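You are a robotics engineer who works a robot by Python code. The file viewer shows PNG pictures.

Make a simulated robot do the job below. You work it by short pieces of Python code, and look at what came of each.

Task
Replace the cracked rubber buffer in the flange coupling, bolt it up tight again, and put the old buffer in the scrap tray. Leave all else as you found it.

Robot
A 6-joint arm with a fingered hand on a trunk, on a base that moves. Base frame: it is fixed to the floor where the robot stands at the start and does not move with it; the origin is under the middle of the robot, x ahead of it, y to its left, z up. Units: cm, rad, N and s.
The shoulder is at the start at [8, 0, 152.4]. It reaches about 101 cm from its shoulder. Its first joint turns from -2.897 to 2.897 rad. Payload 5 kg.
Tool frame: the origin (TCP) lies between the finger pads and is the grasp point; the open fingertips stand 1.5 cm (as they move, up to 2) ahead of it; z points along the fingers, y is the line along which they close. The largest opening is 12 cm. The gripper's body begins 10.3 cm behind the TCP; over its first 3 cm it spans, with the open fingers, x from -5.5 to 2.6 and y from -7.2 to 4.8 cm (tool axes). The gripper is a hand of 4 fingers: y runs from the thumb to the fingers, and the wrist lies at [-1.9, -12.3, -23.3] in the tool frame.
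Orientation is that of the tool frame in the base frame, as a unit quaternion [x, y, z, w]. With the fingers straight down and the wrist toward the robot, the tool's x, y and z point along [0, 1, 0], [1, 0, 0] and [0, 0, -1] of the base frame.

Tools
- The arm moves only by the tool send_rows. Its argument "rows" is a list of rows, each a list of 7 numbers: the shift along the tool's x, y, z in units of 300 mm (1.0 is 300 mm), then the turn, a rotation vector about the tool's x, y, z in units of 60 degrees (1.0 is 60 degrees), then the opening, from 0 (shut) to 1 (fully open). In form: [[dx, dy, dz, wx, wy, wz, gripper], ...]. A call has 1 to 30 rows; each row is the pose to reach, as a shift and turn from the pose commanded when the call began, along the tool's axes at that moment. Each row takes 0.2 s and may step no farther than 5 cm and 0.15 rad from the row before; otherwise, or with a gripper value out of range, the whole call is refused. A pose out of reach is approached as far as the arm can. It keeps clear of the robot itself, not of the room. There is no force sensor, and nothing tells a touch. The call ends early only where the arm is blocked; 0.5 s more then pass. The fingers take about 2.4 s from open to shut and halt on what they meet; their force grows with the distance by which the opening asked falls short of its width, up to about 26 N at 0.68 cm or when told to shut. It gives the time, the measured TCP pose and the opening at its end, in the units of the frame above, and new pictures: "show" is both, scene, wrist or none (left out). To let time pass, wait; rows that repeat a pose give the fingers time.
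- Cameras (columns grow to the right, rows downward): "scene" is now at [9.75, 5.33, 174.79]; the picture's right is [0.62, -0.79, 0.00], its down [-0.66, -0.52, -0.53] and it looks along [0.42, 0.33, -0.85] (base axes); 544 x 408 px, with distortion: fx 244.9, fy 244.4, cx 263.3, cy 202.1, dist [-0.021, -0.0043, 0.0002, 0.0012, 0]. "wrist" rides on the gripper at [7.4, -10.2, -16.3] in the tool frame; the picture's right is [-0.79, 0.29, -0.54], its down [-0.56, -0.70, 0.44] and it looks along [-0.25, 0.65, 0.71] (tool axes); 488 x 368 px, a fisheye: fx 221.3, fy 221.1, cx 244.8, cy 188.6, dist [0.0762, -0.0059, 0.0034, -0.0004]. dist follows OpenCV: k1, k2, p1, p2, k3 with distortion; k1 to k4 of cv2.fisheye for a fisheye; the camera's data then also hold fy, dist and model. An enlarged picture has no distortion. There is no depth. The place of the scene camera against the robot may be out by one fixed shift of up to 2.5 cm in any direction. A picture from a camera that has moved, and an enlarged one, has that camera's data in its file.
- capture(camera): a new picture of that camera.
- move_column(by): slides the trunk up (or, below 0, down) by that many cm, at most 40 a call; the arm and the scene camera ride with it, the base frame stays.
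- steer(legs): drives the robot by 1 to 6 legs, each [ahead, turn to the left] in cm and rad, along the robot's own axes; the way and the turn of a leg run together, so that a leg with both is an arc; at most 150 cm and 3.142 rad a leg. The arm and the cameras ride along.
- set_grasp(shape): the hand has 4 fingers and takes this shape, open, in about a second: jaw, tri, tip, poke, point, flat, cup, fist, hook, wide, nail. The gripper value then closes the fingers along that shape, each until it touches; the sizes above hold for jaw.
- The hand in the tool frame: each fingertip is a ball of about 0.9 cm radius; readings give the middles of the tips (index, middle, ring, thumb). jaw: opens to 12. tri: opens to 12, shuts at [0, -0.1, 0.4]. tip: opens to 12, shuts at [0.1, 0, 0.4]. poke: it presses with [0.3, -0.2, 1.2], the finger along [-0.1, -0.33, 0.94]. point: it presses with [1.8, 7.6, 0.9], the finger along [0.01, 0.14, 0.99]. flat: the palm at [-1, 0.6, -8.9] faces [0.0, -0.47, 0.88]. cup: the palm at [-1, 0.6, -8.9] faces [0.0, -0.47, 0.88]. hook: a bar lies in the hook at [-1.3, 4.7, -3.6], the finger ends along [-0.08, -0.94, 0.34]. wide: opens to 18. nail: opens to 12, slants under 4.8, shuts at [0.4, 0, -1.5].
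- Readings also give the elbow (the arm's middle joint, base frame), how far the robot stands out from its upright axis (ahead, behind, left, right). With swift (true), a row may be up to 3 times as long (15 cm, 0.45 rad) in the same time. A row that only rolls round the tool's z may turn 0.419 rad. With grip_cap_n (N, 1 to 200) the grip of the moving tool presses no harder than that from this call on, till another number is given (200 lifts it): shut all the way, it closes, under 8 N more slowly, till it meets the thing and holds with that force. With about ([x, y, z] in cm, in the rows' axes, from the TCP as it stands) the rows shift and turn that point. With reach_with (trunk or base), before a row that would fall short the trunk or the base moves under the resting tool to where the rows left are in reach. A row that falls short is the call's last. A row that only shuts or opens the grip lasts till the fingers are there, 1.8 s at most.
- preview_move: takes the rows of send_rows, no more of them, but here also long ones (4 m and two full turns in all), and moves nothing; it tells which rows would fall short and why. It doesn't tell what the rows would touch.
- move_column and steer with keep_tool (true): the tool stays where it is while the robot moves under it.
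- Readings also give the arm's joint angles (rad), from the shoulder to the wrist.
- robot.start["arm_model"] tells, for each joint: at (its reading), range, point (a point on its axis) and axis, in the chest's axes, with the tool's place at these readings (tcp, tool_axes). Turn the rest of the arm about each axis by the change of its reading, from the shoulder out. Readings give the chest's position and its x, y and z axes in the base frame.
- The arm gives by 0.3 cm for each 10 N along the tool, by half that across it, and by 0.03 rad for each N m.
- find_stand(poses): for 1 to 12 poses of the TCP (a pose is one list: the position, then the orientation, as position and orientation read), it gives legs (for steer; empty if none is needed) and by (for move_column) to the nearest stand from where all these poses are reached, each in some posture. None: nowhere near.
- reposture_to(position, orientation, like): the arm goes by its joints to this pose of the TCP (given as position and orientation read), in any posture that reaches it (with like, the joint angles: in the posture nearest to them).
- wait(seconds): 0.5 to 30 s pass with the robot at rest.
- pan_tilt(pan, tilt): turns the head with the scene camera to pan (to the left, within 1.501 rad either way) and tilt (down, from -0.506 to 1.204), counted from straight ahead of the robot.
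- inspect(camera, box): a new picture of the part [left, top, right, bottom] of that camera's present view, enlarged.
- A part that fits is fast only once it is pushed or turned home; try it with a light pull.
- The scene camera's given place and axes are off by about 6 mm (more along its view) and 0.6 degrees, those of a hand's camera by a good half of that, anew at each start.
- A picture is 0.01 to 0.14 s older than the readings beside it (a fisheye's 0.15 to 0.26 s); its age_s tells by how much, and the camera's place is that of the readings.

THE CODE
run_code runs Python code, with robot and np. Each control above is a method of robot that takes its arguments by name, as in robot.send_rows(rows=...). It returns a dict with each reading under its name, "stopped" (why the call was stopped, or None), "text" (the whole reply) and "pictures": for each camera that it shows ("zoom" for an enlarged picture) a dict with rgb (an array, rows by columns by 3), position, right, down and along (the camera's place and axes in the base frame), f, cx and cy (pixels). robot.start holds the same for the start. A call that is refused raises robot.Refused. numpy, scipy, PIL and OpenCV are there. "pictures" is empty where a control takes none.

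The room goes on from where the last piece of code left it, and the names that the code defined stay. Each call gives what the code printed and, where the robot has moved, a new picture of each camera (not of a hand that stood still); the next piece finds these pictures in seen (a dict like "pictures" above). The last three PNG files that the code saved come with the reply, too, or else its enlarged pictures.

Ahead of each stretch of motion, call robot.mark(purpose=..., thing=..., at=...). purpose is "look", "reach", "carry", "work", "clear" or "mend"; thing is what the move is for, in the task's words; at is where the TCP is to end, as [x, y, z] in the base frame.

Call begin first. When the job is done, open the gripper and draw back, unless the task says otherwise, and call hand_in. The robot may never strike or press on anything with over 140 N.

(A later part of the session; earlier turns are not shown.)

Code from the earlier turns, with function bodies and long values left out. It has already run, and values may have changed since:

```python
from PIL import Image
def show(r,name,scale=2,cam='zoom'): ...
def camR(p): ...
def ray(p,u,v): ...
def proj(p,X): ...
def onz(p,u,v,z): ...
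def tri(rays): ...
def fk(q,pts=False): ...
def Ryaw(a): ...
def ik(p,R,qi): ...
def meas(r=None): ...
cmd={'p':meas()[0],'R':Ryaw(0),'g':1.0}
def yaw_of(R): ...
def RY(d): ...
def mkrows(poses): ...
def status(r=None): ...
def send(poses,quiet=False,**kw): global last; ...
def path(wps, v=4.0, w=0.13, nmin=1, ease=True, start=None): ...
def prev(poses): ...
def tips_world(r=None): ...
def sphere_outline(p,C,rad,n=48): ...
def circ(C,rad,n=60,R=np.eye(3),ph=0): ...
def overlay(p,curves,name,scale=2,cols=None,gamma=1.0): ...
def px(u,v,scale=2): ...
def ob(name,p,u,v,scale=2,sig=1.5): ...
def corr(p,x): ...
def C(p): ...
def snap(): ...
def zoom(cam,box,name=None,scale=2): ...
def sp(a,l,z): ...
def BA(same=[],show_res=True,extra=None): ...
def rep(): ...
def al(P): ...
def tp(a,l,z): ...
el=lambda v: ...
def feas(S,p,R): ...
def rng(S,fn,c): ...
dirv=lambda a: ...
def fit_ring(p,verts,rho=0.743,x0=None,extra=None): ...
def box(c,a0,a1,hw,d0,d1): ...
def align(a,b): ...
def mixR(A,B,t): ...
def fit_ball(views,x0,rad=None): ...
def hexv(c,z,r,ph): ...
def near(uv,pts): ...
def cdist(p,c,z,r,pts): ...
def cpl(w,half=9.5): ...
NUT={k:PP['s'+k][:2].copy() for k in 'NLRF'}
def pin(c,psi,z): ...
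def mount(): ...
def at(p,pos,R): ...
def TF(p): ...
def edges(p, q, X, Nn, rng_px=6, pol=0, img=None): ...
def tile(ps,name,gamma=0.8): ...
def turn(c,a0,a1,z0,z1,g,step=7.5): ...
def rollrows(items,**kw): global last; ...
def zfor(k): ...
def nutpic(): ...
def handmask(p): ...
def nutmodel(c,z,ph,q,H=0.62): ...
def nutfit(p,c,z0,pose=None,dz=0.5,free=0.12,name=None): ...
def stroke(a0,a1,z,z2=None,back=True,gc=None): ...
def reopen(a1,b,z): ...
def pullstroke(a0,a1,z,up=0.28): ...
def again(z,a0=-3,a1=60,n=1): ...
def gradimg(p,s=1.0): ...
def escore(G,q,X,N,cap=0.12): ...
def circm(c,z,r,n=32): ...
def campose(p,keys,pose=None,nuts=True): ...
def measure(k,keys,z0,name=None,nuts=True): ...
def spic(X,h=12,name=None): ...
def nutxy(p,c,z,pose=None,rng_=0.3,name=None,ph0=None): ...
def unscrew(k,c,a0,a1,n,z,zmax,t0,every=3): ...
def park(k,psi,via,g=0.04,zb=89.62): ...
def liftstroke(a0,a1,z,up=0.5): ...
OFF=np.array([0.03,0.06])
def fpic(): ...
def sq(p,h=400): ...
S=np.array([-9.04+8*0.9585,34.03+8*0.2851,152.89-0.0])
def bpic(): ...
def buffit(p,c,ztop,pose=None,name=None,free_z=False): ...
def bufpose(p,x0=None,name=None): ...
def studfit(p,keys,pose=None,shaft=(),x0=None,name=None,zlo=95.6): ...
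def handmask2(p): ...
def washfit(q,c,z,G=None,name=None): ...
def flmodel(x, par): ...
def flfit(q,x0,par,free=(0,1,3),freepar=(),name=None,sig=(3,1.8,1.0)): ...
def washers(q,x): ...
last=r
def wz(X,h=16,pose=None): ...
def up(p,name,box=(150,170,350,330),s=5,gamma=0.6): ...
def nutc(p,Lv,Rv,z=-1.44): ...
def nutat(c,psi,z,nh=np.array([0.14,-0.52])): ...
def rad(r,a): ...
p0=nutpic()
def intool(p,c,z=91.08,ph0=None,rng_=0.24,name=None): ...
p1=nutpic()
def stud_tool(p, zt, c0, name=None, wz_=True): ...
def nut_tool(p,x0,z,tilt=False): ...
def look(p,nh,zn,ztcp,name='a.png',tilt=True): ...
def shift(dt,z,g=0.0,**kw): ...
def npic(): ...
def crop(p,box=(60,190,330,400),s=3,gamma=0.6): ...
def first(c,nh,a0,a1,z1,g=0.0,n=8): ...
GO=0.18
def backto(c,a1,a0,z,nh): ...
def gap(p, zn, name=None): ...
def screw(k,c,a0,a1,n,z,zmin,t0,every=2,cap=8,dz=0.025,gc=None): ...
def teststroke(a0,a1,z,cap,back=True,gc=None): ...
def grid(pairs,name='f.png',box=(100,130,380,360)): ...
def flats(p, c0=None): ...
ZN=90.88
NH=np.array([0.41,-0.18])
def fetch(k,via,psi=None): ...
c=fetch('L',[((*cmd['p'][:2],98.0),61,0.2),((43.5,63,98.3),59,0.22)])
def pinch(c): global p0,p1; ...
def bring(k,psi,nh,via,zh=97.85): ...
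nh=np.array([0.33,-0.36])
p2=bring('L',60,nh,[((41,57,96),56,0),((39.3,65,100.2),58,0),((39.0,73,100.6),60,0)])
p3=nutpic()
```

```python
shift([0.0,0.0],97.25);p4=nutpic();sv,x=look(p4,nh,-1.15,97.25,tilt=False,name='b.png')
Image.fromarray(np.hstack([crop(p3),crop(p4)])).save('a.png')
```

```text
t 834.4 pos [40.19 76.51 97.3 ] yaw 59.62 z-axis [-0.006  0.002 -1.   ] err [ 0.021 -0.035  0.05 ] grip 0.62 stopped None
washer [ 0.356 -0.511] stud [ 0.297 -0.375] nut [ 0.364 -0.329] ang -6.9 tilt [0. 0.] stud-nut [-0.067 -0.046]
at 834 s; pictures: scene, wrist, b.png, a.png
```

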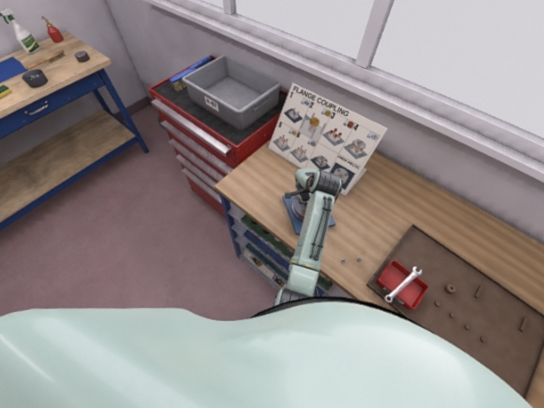

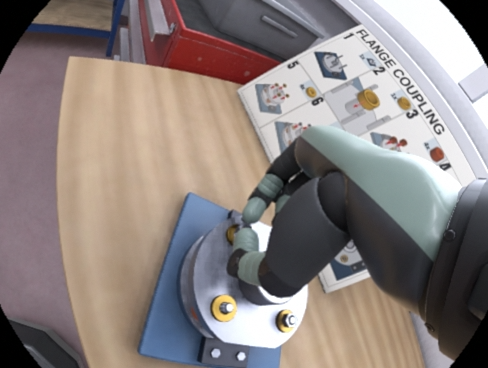

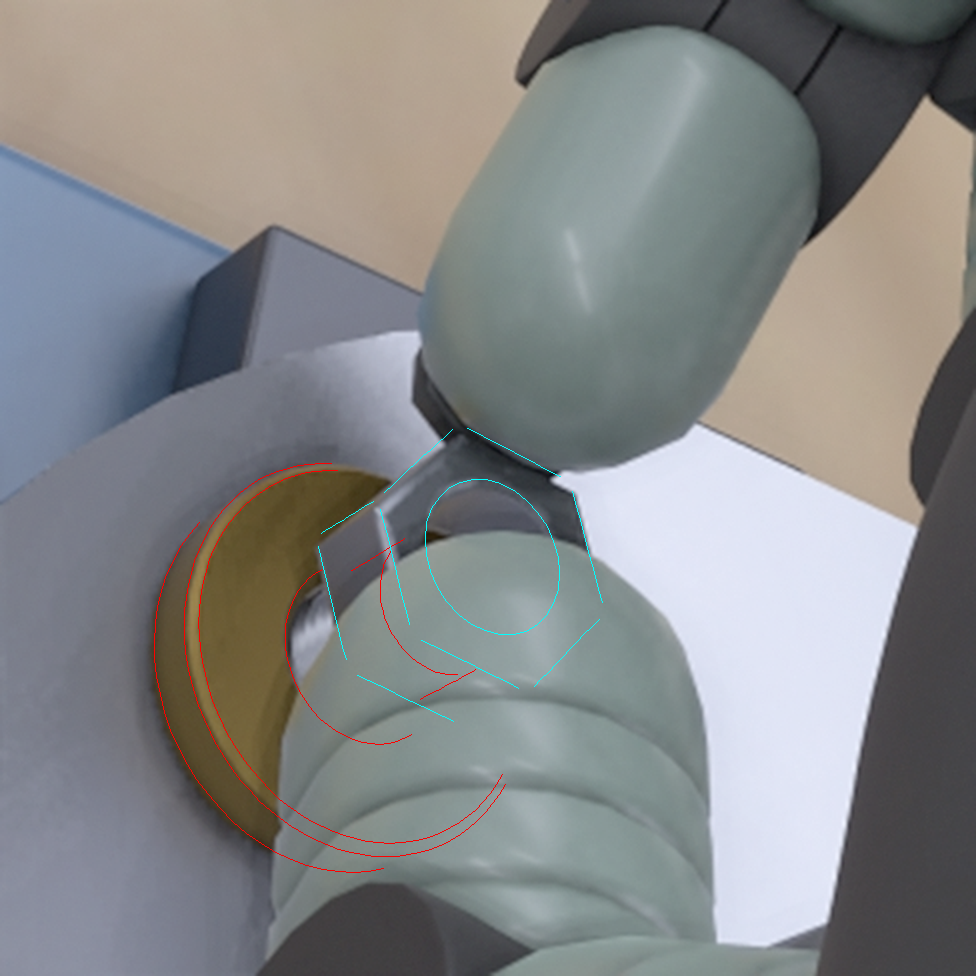

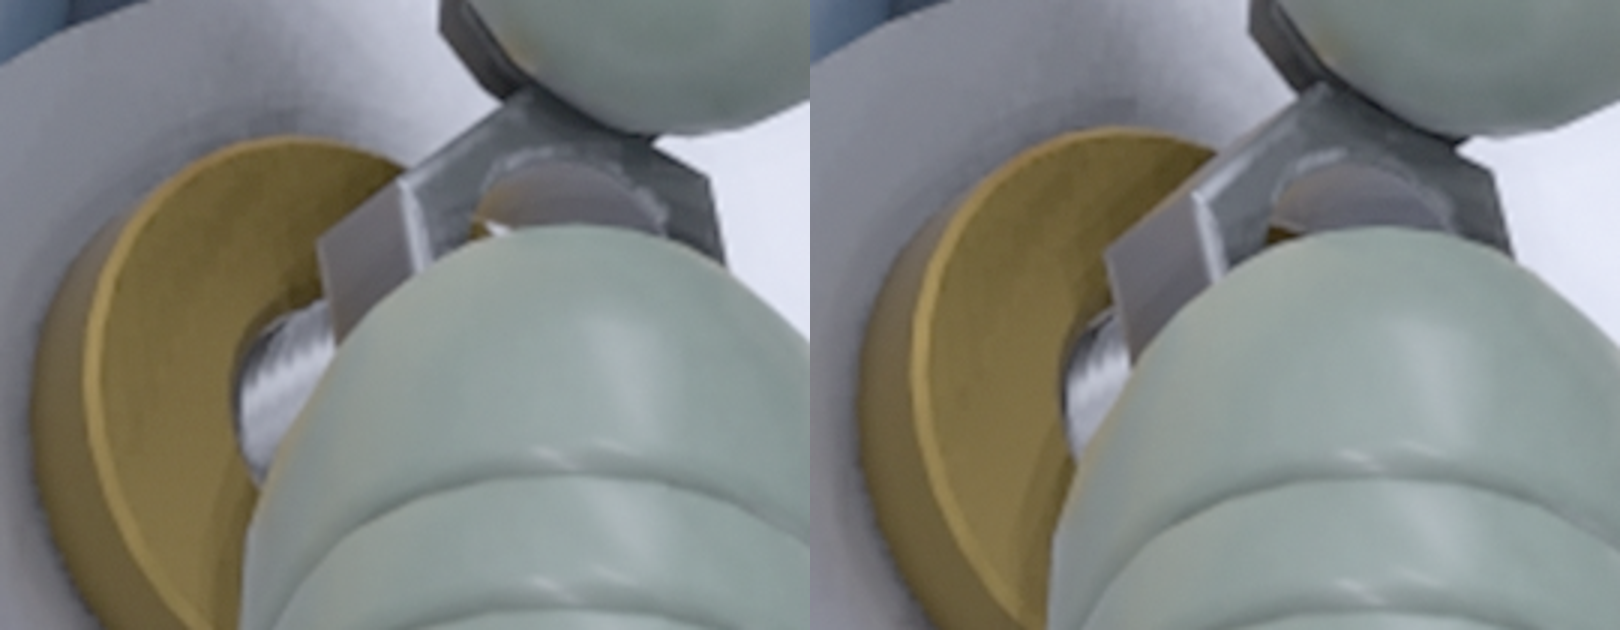

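```python
shift([0.0,-0.04],97.05);p5=nutpic();sv,x=look(p5,nh,-1.15,97.15,tilt=False,name='b.png')
Image.fromarray(np.hstack([crop(p4),crop(p5)])).save('a.png')
```

```text
t 835.0 pos [40.18 76.54 97.28] yaw 59.62 z-axis [-0.005  0.004 -1.   ] err [0.031 0.03  0.23 ] grip 0.63 stopped None
washer [ 0.313 -0.478] stud [ 0.31  -0.383] nut [ 0.342 -0.363] ang 2.3 tilt [0. 0.] stud-nut [-0.032 -0.02 ]
at 835 s; pictures: scene, wrist, b.png, a.png
```

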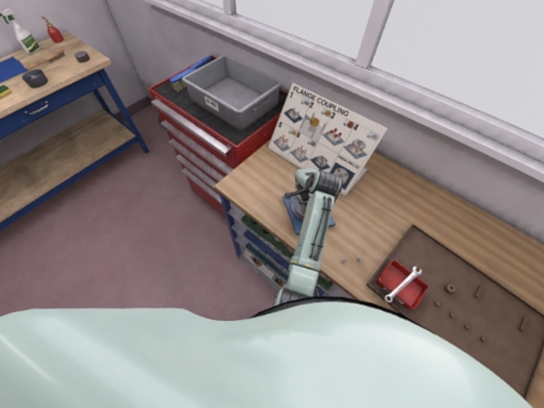

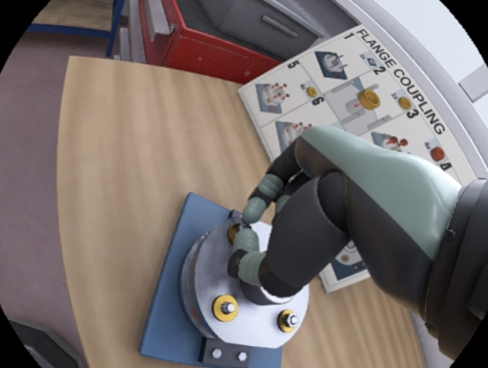

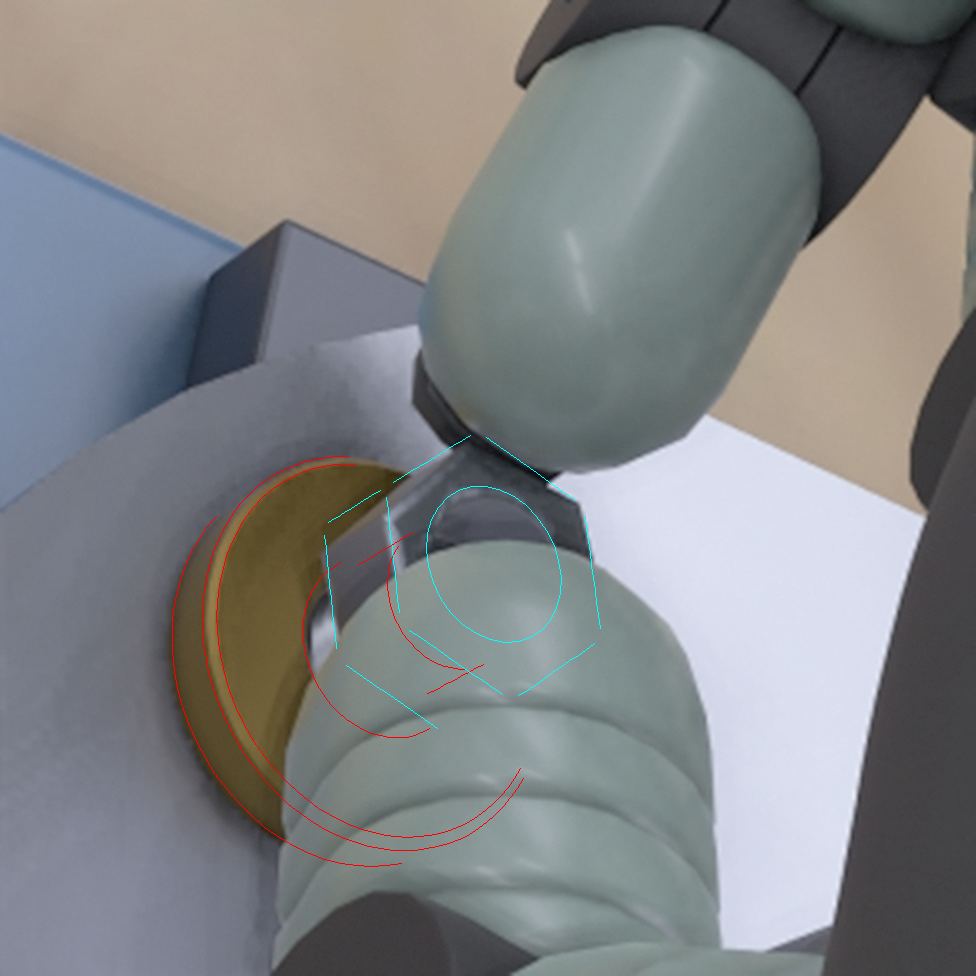

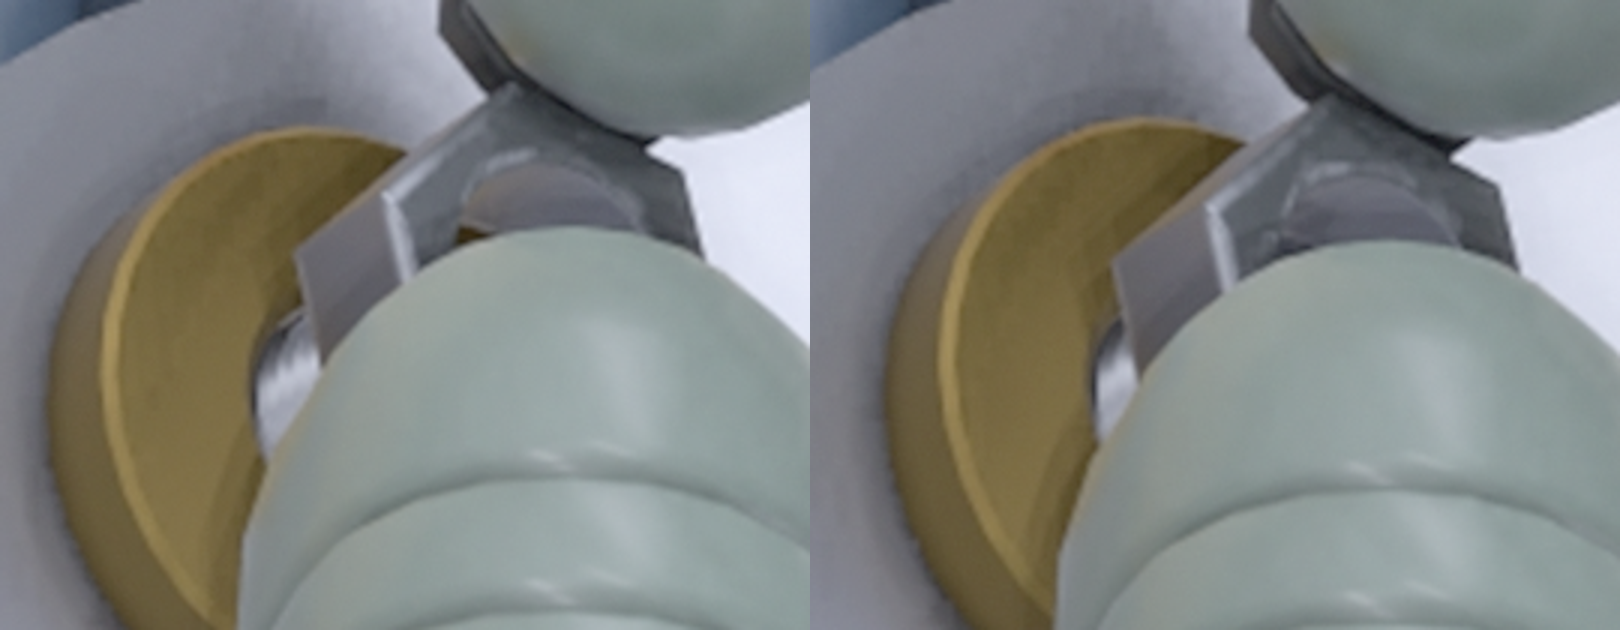

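```python
cL=NUT['L'][:2]+OFF
robot.mark(purpose='work',thing='nut',at=[float(v) for v in pin(cL,0,96.6)])
nh=np.array([0.34,-0.38]);first(cL,nh,60,0,97.05)
p6=nutpic()
send([(cmd['p'],cmd['R'],0.2)],quiet=True);p7=nutpic()
print(gap(p7,98.38,'b.png'))
tile([p5,p6,p7],'f.png')
```

```text
centre from [39.665 76.351] to [39.842 76.318]
t 837.0 pos [40.43 76.05 97.21] yaw -0.32 z-axis [-0.    -0.003 -1.   ] err [0.208 0.072 0.16 ] grip 0.64 stopped None
top 98.33 flats 10.0 washer in tool (0.29 -0.39)
at 838 s; pictures: scene, wrist, b.png, f.png
```

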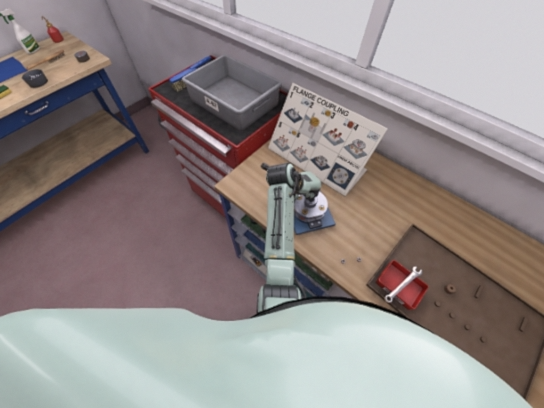

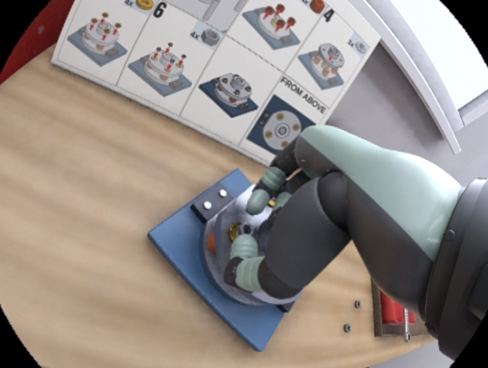

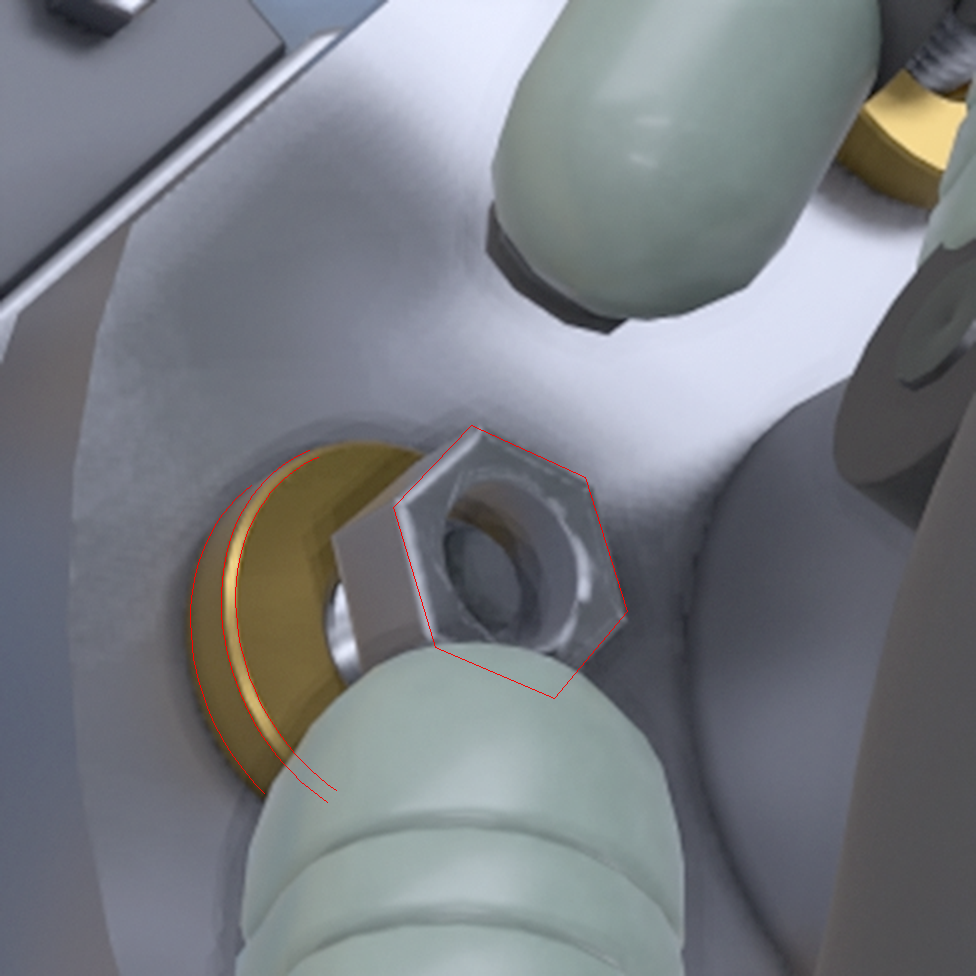

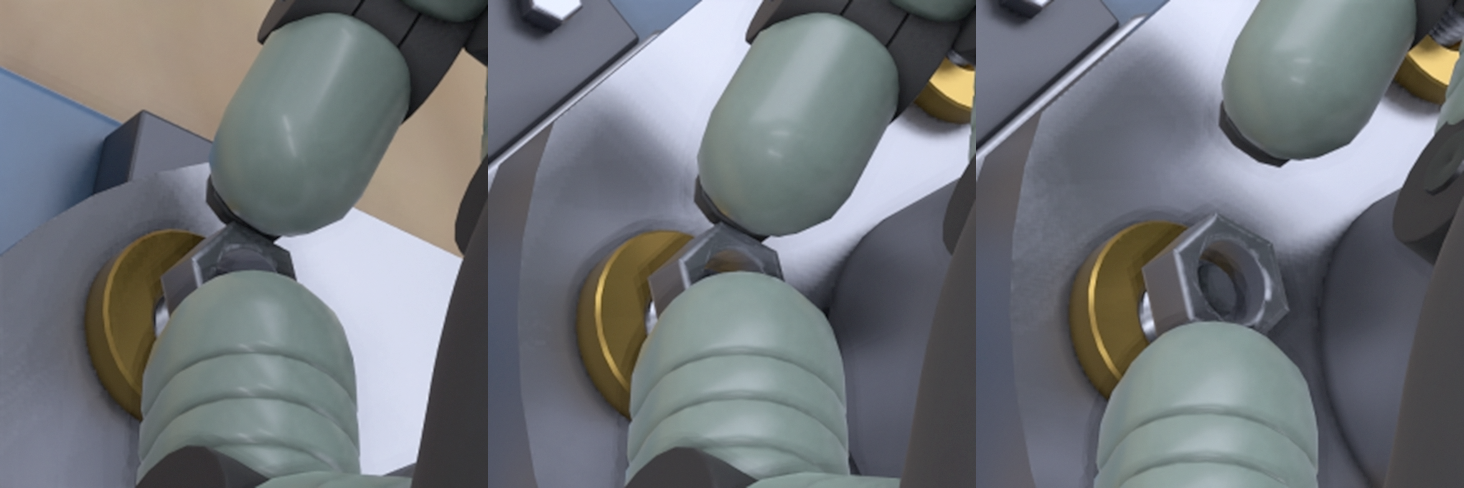

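```python
backto(cL,0,61,96.95,nh);pa=nutpic();print(gap(pa,98.36))
pics,T,zz=screw('L',cL,61,0,2,96.95,96.6,60,every=2,cap=7)
tile([pa]+pics,'f.png')
```

```text
top 98.37 flats 5.7 washer in tool (0.50 -0.15)
strokes 5 z 96.85 err [ 0.168  0.005 -0.06 ] top 98.29 flats 11.3 washer in tool (0.42 -0.16)
at 856 s; pictures: scene, wrist, f.png
```

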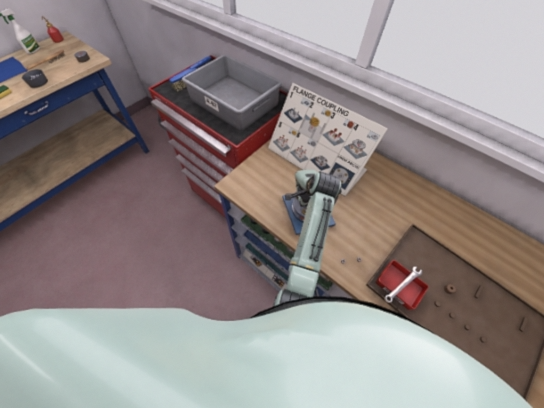

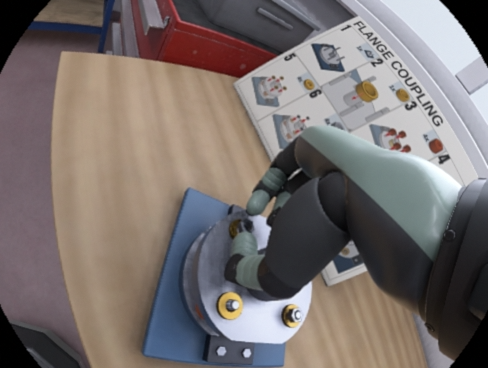

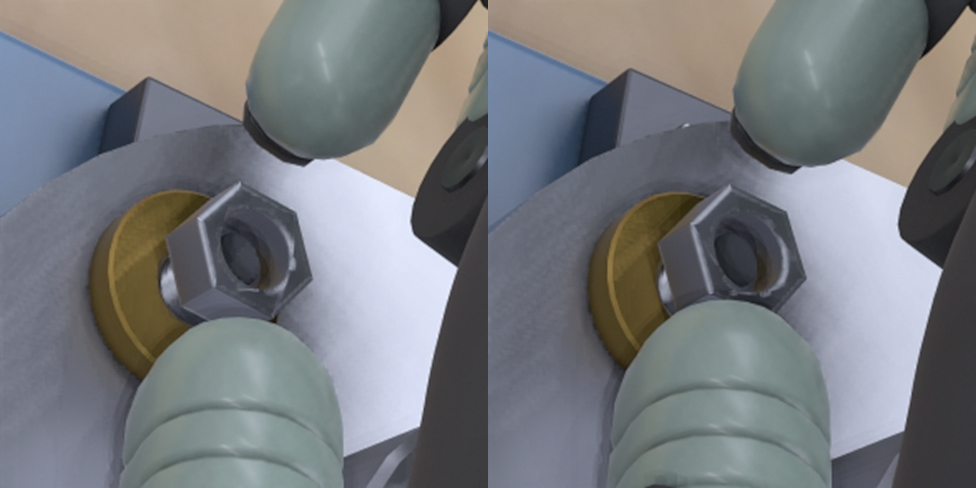

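```python
pics,T,zz=screw('L',cL,61,0,9,zz,96.6,T,every=3,cap=10)
tile(pics,'f.png')
```

```text
strokes 11 z 96.70 err [0.088 0.015 0.08 ] top 98.14 flats 10.9 washer in tool (0.38 -0.24)
strokes 17 z 96.60 err [ 0.218  0.175 -0.01 ] top 98.00 flats 11.2 washer in tool (0.40 -0.15)
strokes 23 z 96.60 err [ 0.008  0.155 -0.08 ] top 97.94 flats 22.7 washer in tool (0.41 -0.24)
at 933 s; pictures: scene, wrist, f.png
```

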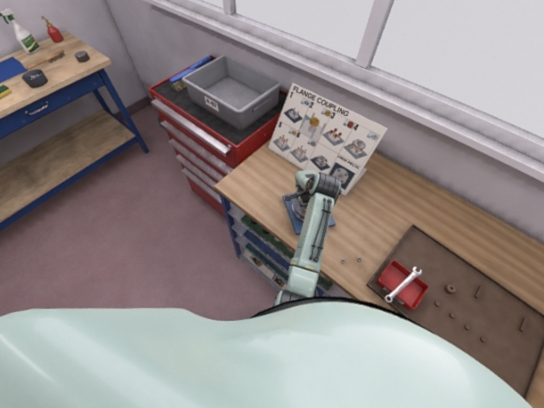

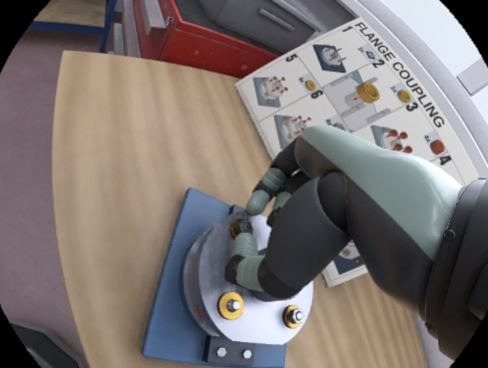

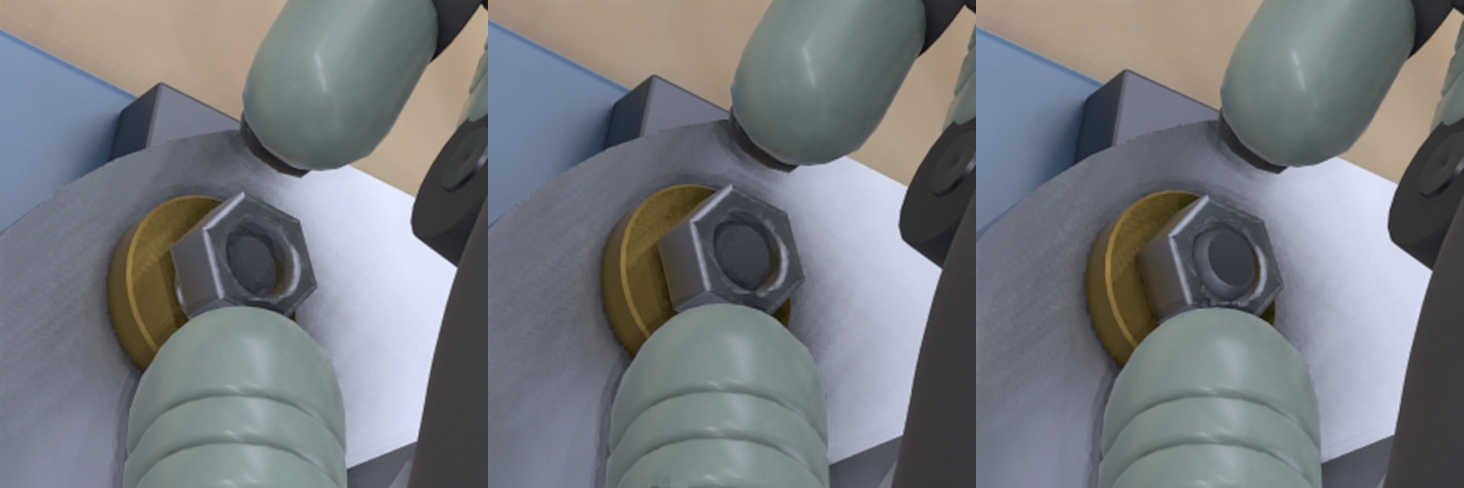

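```python
print(flats(pics[-1]))
prs=[(pics[-1],pics[-1])]+[teststroke(61,0,96.6,200,gc=0.0) for i in range(2)];grid(prs);print([flats(b) for a,b in prs])
```

```text
11.7
mid: grip 0.01 yaw 30.5 | top 97.87 flats 14.8 washer in tool (0.45 -0.26)
mid: grip 0.46 yaw 30.2 | top 97.91 flats 29.0 washer in tool (0.34 -0.16)
[11.7, 14.9, 38.9]
at 943 s; pictures: scene, wrist, f.png
```

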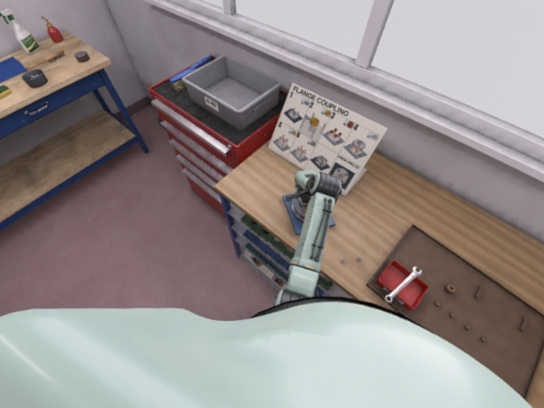

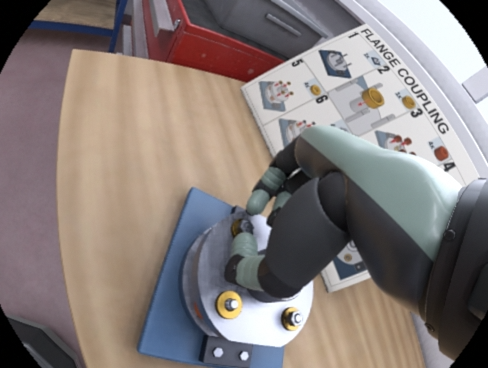

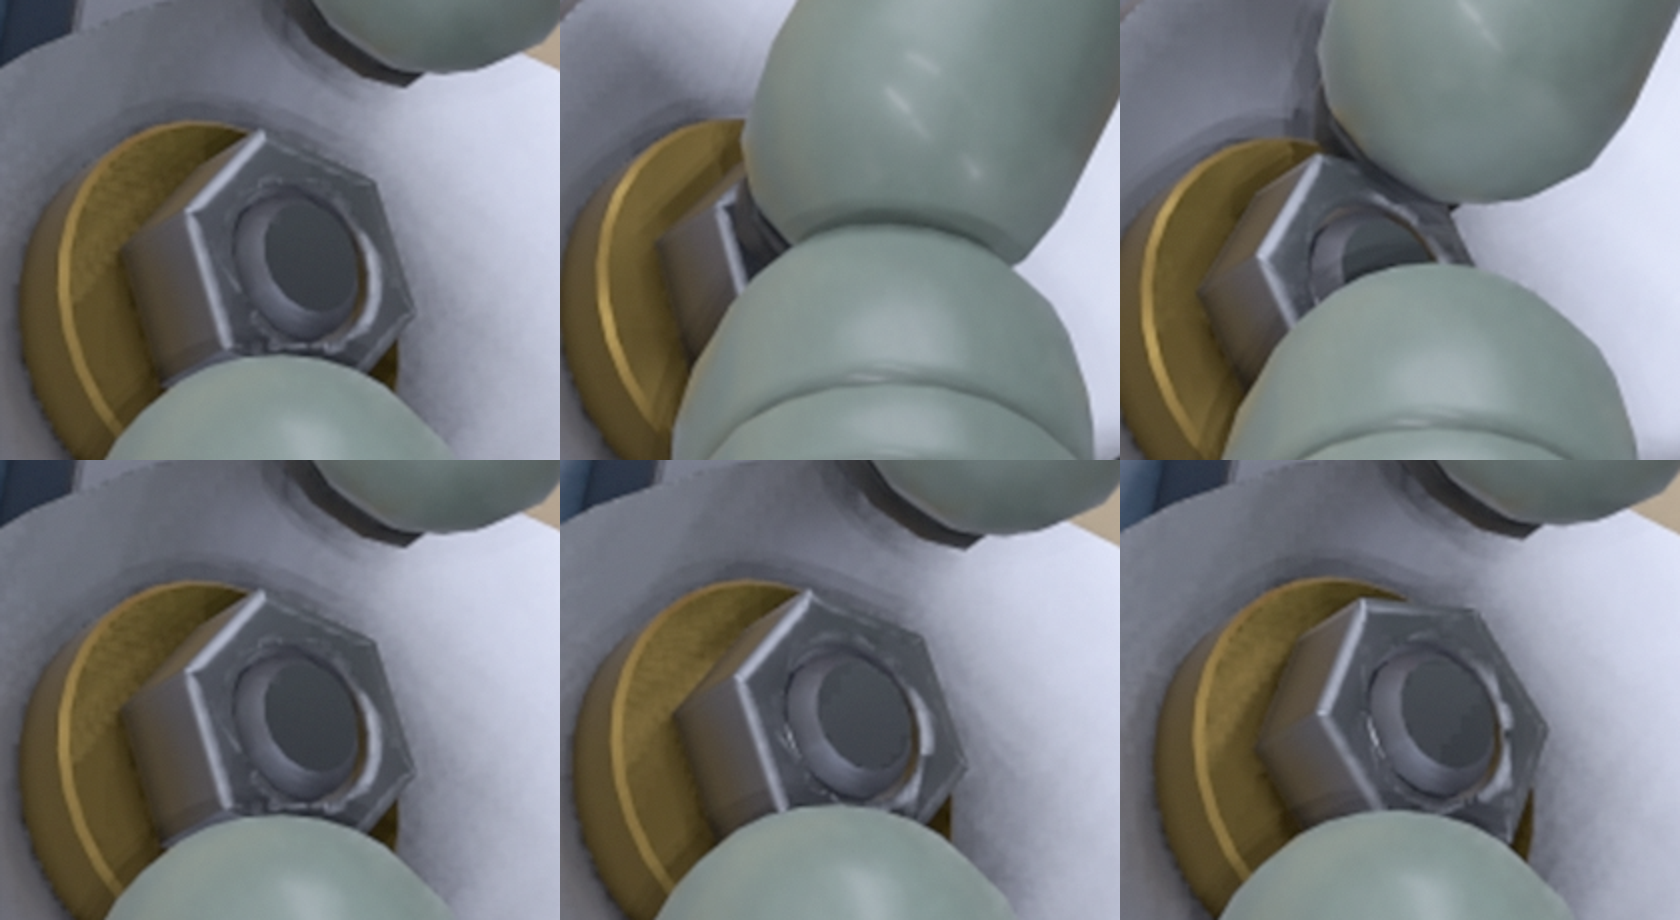

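```python
def snug(k,a_now,a0,a1,z):
    rollrows([(a_now+(a0-a_now)*t,z,GO) for t in(0.35,0.8,1)]+[(a0,z,0.0)]+[(a0+(a1-a0)*t,z,0.0) for t in(0.2,0.5,0.8,1)],grip_cap_n=200);pm=nutpic();print('grip',last['grip_width'])
    rollrows([(a1,z,0.2)]);pe=nutpic();print(flats(pe),gap(pe,97.85));return pm,pe
prs=prs[-1:]+[snug('L',61,36,2,96.52)];grid(prs)
```

```text
grip 0.59
12.2 top 97.81 flats 12.1 washer in tool (0.38 -0.07)
at 947 s; pictures: scene, wrist, f.png
```

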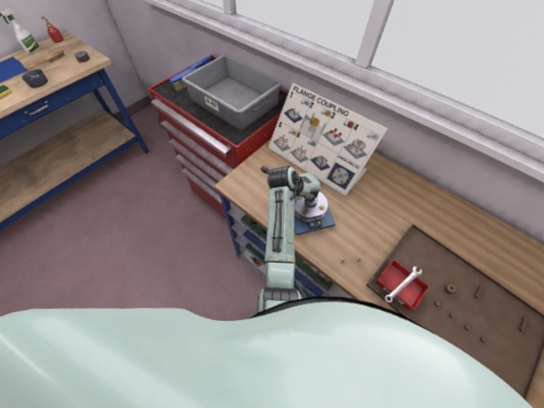

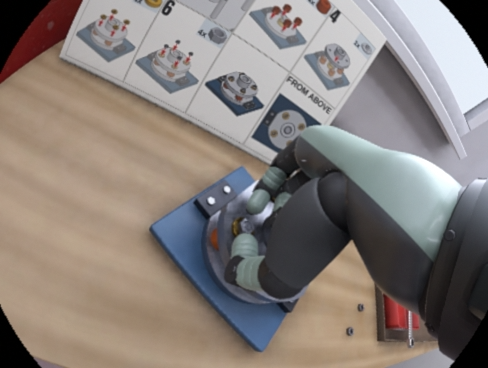

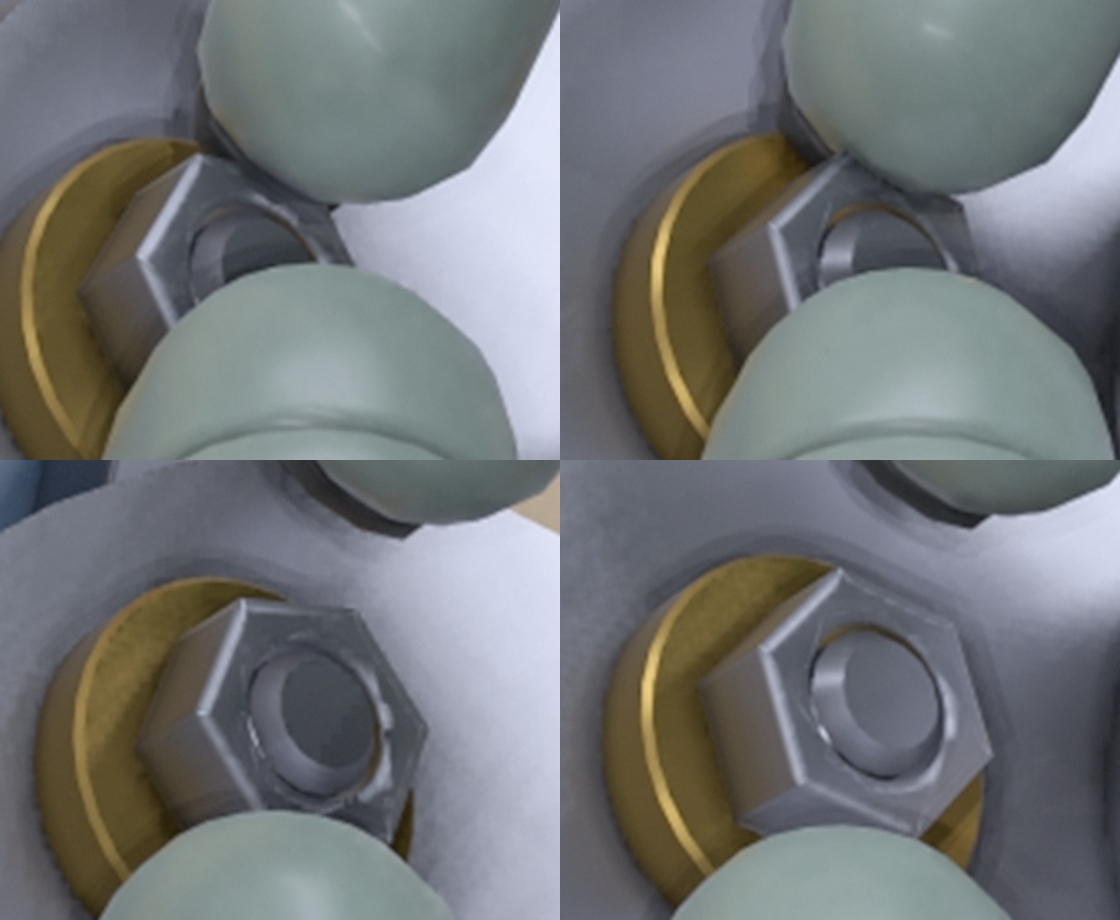

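```python
def hard(a_now,a0,a1,z,cap=200):
    am=(a0+a1)/2
    it=[(a_now+(a0-a_now)*t,z,GO) for t in(0.2,0.52,0.83,1)] if abs(a0-a_now)>1 else []
    rollrows(it+[(a0,z,0.0)]+[(a0+(am-a0)*t,z,0.0) for t in(0.25,0.65,1)],grip_cap_n=cap);pm=nutpic();g1=last['grip_width'];y1=yaw_of(meas()[1])
    rollrows([(am+(a1-am)*t,z,0.0) for t in(0.3,0.7,1)]+[(a1,z,0.2)],grip_cap_n=cap);pe=nutpic();print('mid grip',g1,'yaw %.1f'%y1,'flats',flats(pe),gap(pe,97.85));return pm,pe
prs=prs[-1:]+[hard(2,61,2,96.52)];grid(prs)
```

```text
mid grip 0.01 yaw 31.1 flats 11.7 top 97.82 flats 20.8 washer in tool (0.32 -0.17)
at 953 s; pictures: scene, wrist, f.png
```

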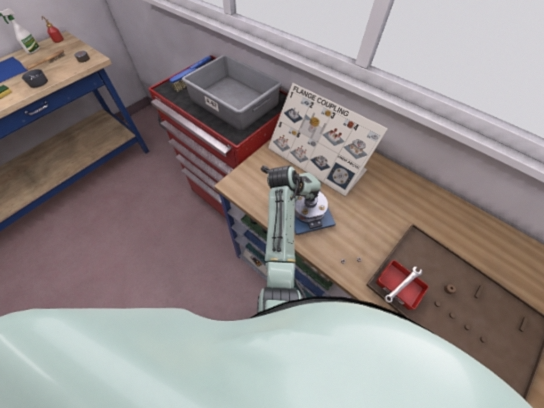

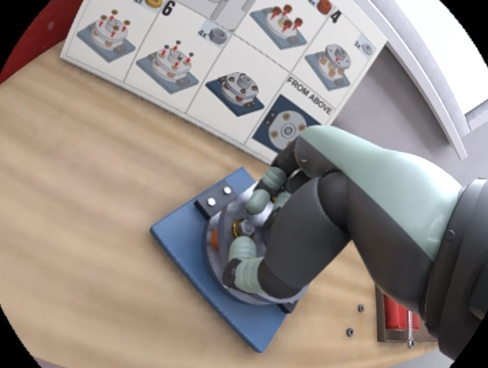

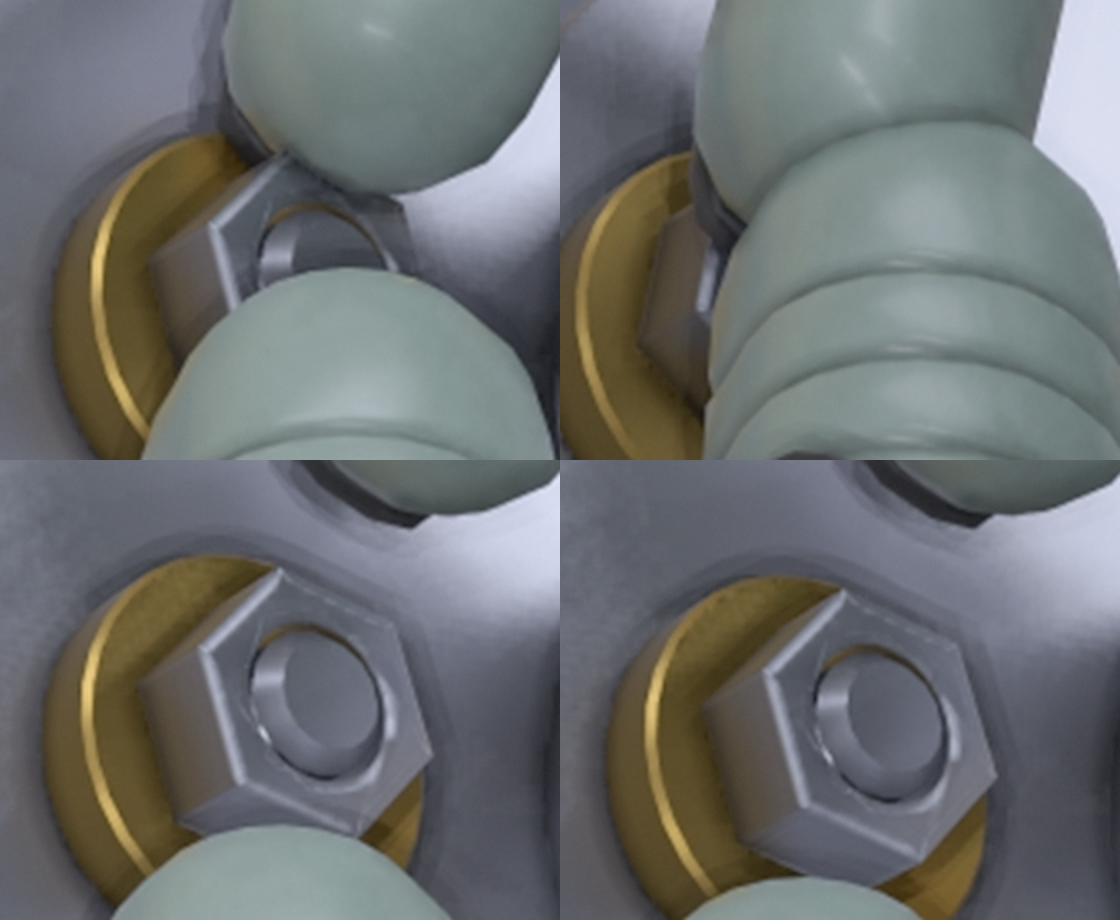

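```python
rollrows([(2+(61-2)*t,96.48,GO) for t in(0.2,0.52,0.83,1)]+[(61,96.48,0.02)]+[(61-29*t,96.48,0.02) for t in(0.2,0.5,0.8,1)],grip_cap_n=17);pm=nutpic();status();print(last['fingertips'])
grid([(prs[-1][1],pm)])
```

```text
t 955.9 pos [40.4  76.06 96.62] yaw 32.00 z-axis [-0.005  0.007 -1.   ] err [0.208 0.019 0.14 ] grip 0.66 stopped None
[[0.57, 1.13, -1.55], [-1.15, -0.28, -6.7], [-3.31, -0.59, -7.58], [0.04, -1.56, -1.68]]
at 956 s; pictures: scene, wrist, f.png
```

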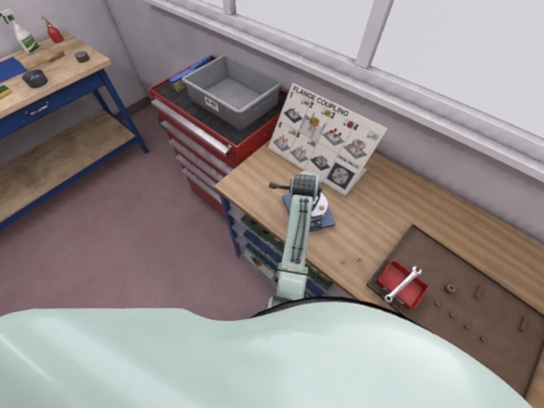

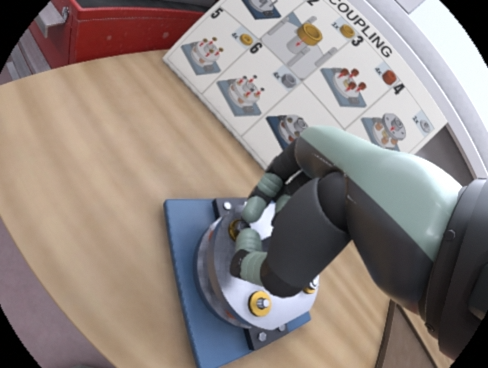

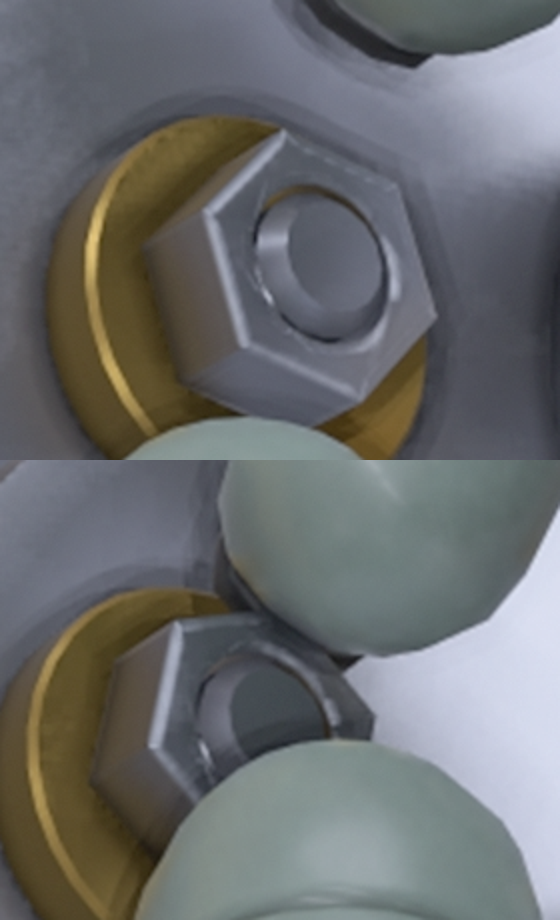

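```python
robot.mark(purpose='clear',thing='nut',at=[float(v) for v in pin(cL,32,99.5)])
rollrows([(32,96.55,0.2)]);pe=nutpic();print(flats(pe),gap(pe,97.85))
for k in 'NF':
    print(k,[(z,rng(S,lambda y:(pin(NUT[k],y,z),RY(y)),100)) for z in(96.5,97.3,98.5,99.6,100.5)])
c=fetch('N',[((*cmd['p'][:2],99.3),34,0.2),((38.5,72,100.4),46,0.22),((37.8,62,99.3),72,0.22)])
```

```text
11.3 top 97.86 flats 7.3 washer in tool (0.32 -0.13)
N [(96.5, (-56, 150)), (97.3, (-54, 148)), (98.5, (-50, 142)), (99.6, (-48, 140)), (100.5, (-46, 136))]
F [(96.5, (-86, 142)), (97.3, (-90, 144)), (98.5, (-92, 148)), (99.6, (-96, 150)), (100.5, (-72, 152))]
t 960.6 pos [38.8  49.12 90.34] yaw 97.57 z-axis [-0.004 -0.    -1.   ] err [-0.191  0.005  0.04 ] grip 2.67 stopped None
nut (array([38.561, 48.813]), 38.6, 4.62) in tool [ 0.468 -0.24 ]
at 961 s; pictures: scene, wrist, b.png
```

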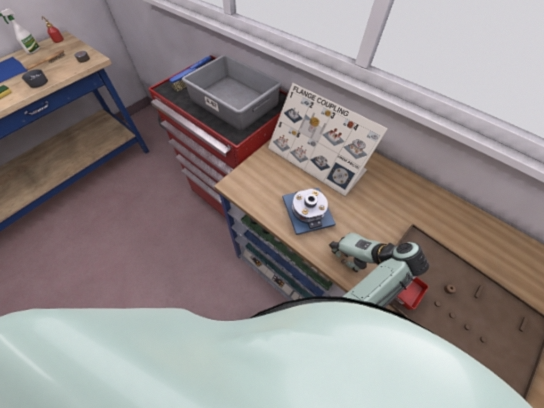

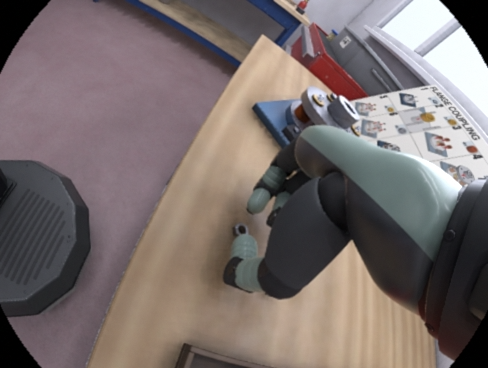

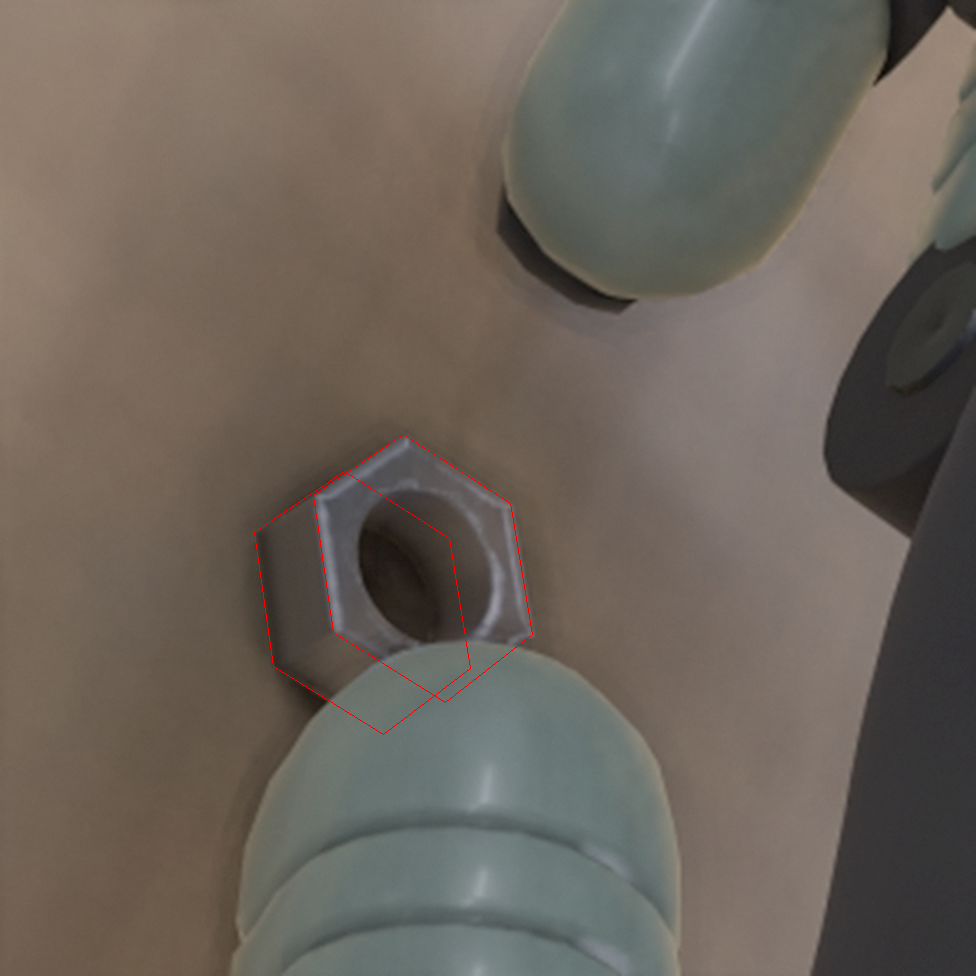

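```python
nh=pinch(c+[0.03,0.02])
```

```text
t 961.5 pos [38.87 49.16 89.53] yaw 97.57 z-axis [-0.002  0.002 -1.   ] err [-0.103  0.092 -0.07 ] grip 2.67 stopped None
nut (array([38.589, 48.826]), 40.2, 5.02) in tool [ 0.413 -0.186]
t 963.2 pos [38.89 49.18 89.68] yaw 97.57 z-axis [-0.002  0.002 -1.   ] err [-0.083  0.112  0.08 ] grip 0.57 stopped None
[0.47, 0.99, -1.41] [0.26, -1.6, -1.65]
in hand [ 0.477 -0.35   2.632]
at 963 s; pictures: scene, wrist, f.png
```

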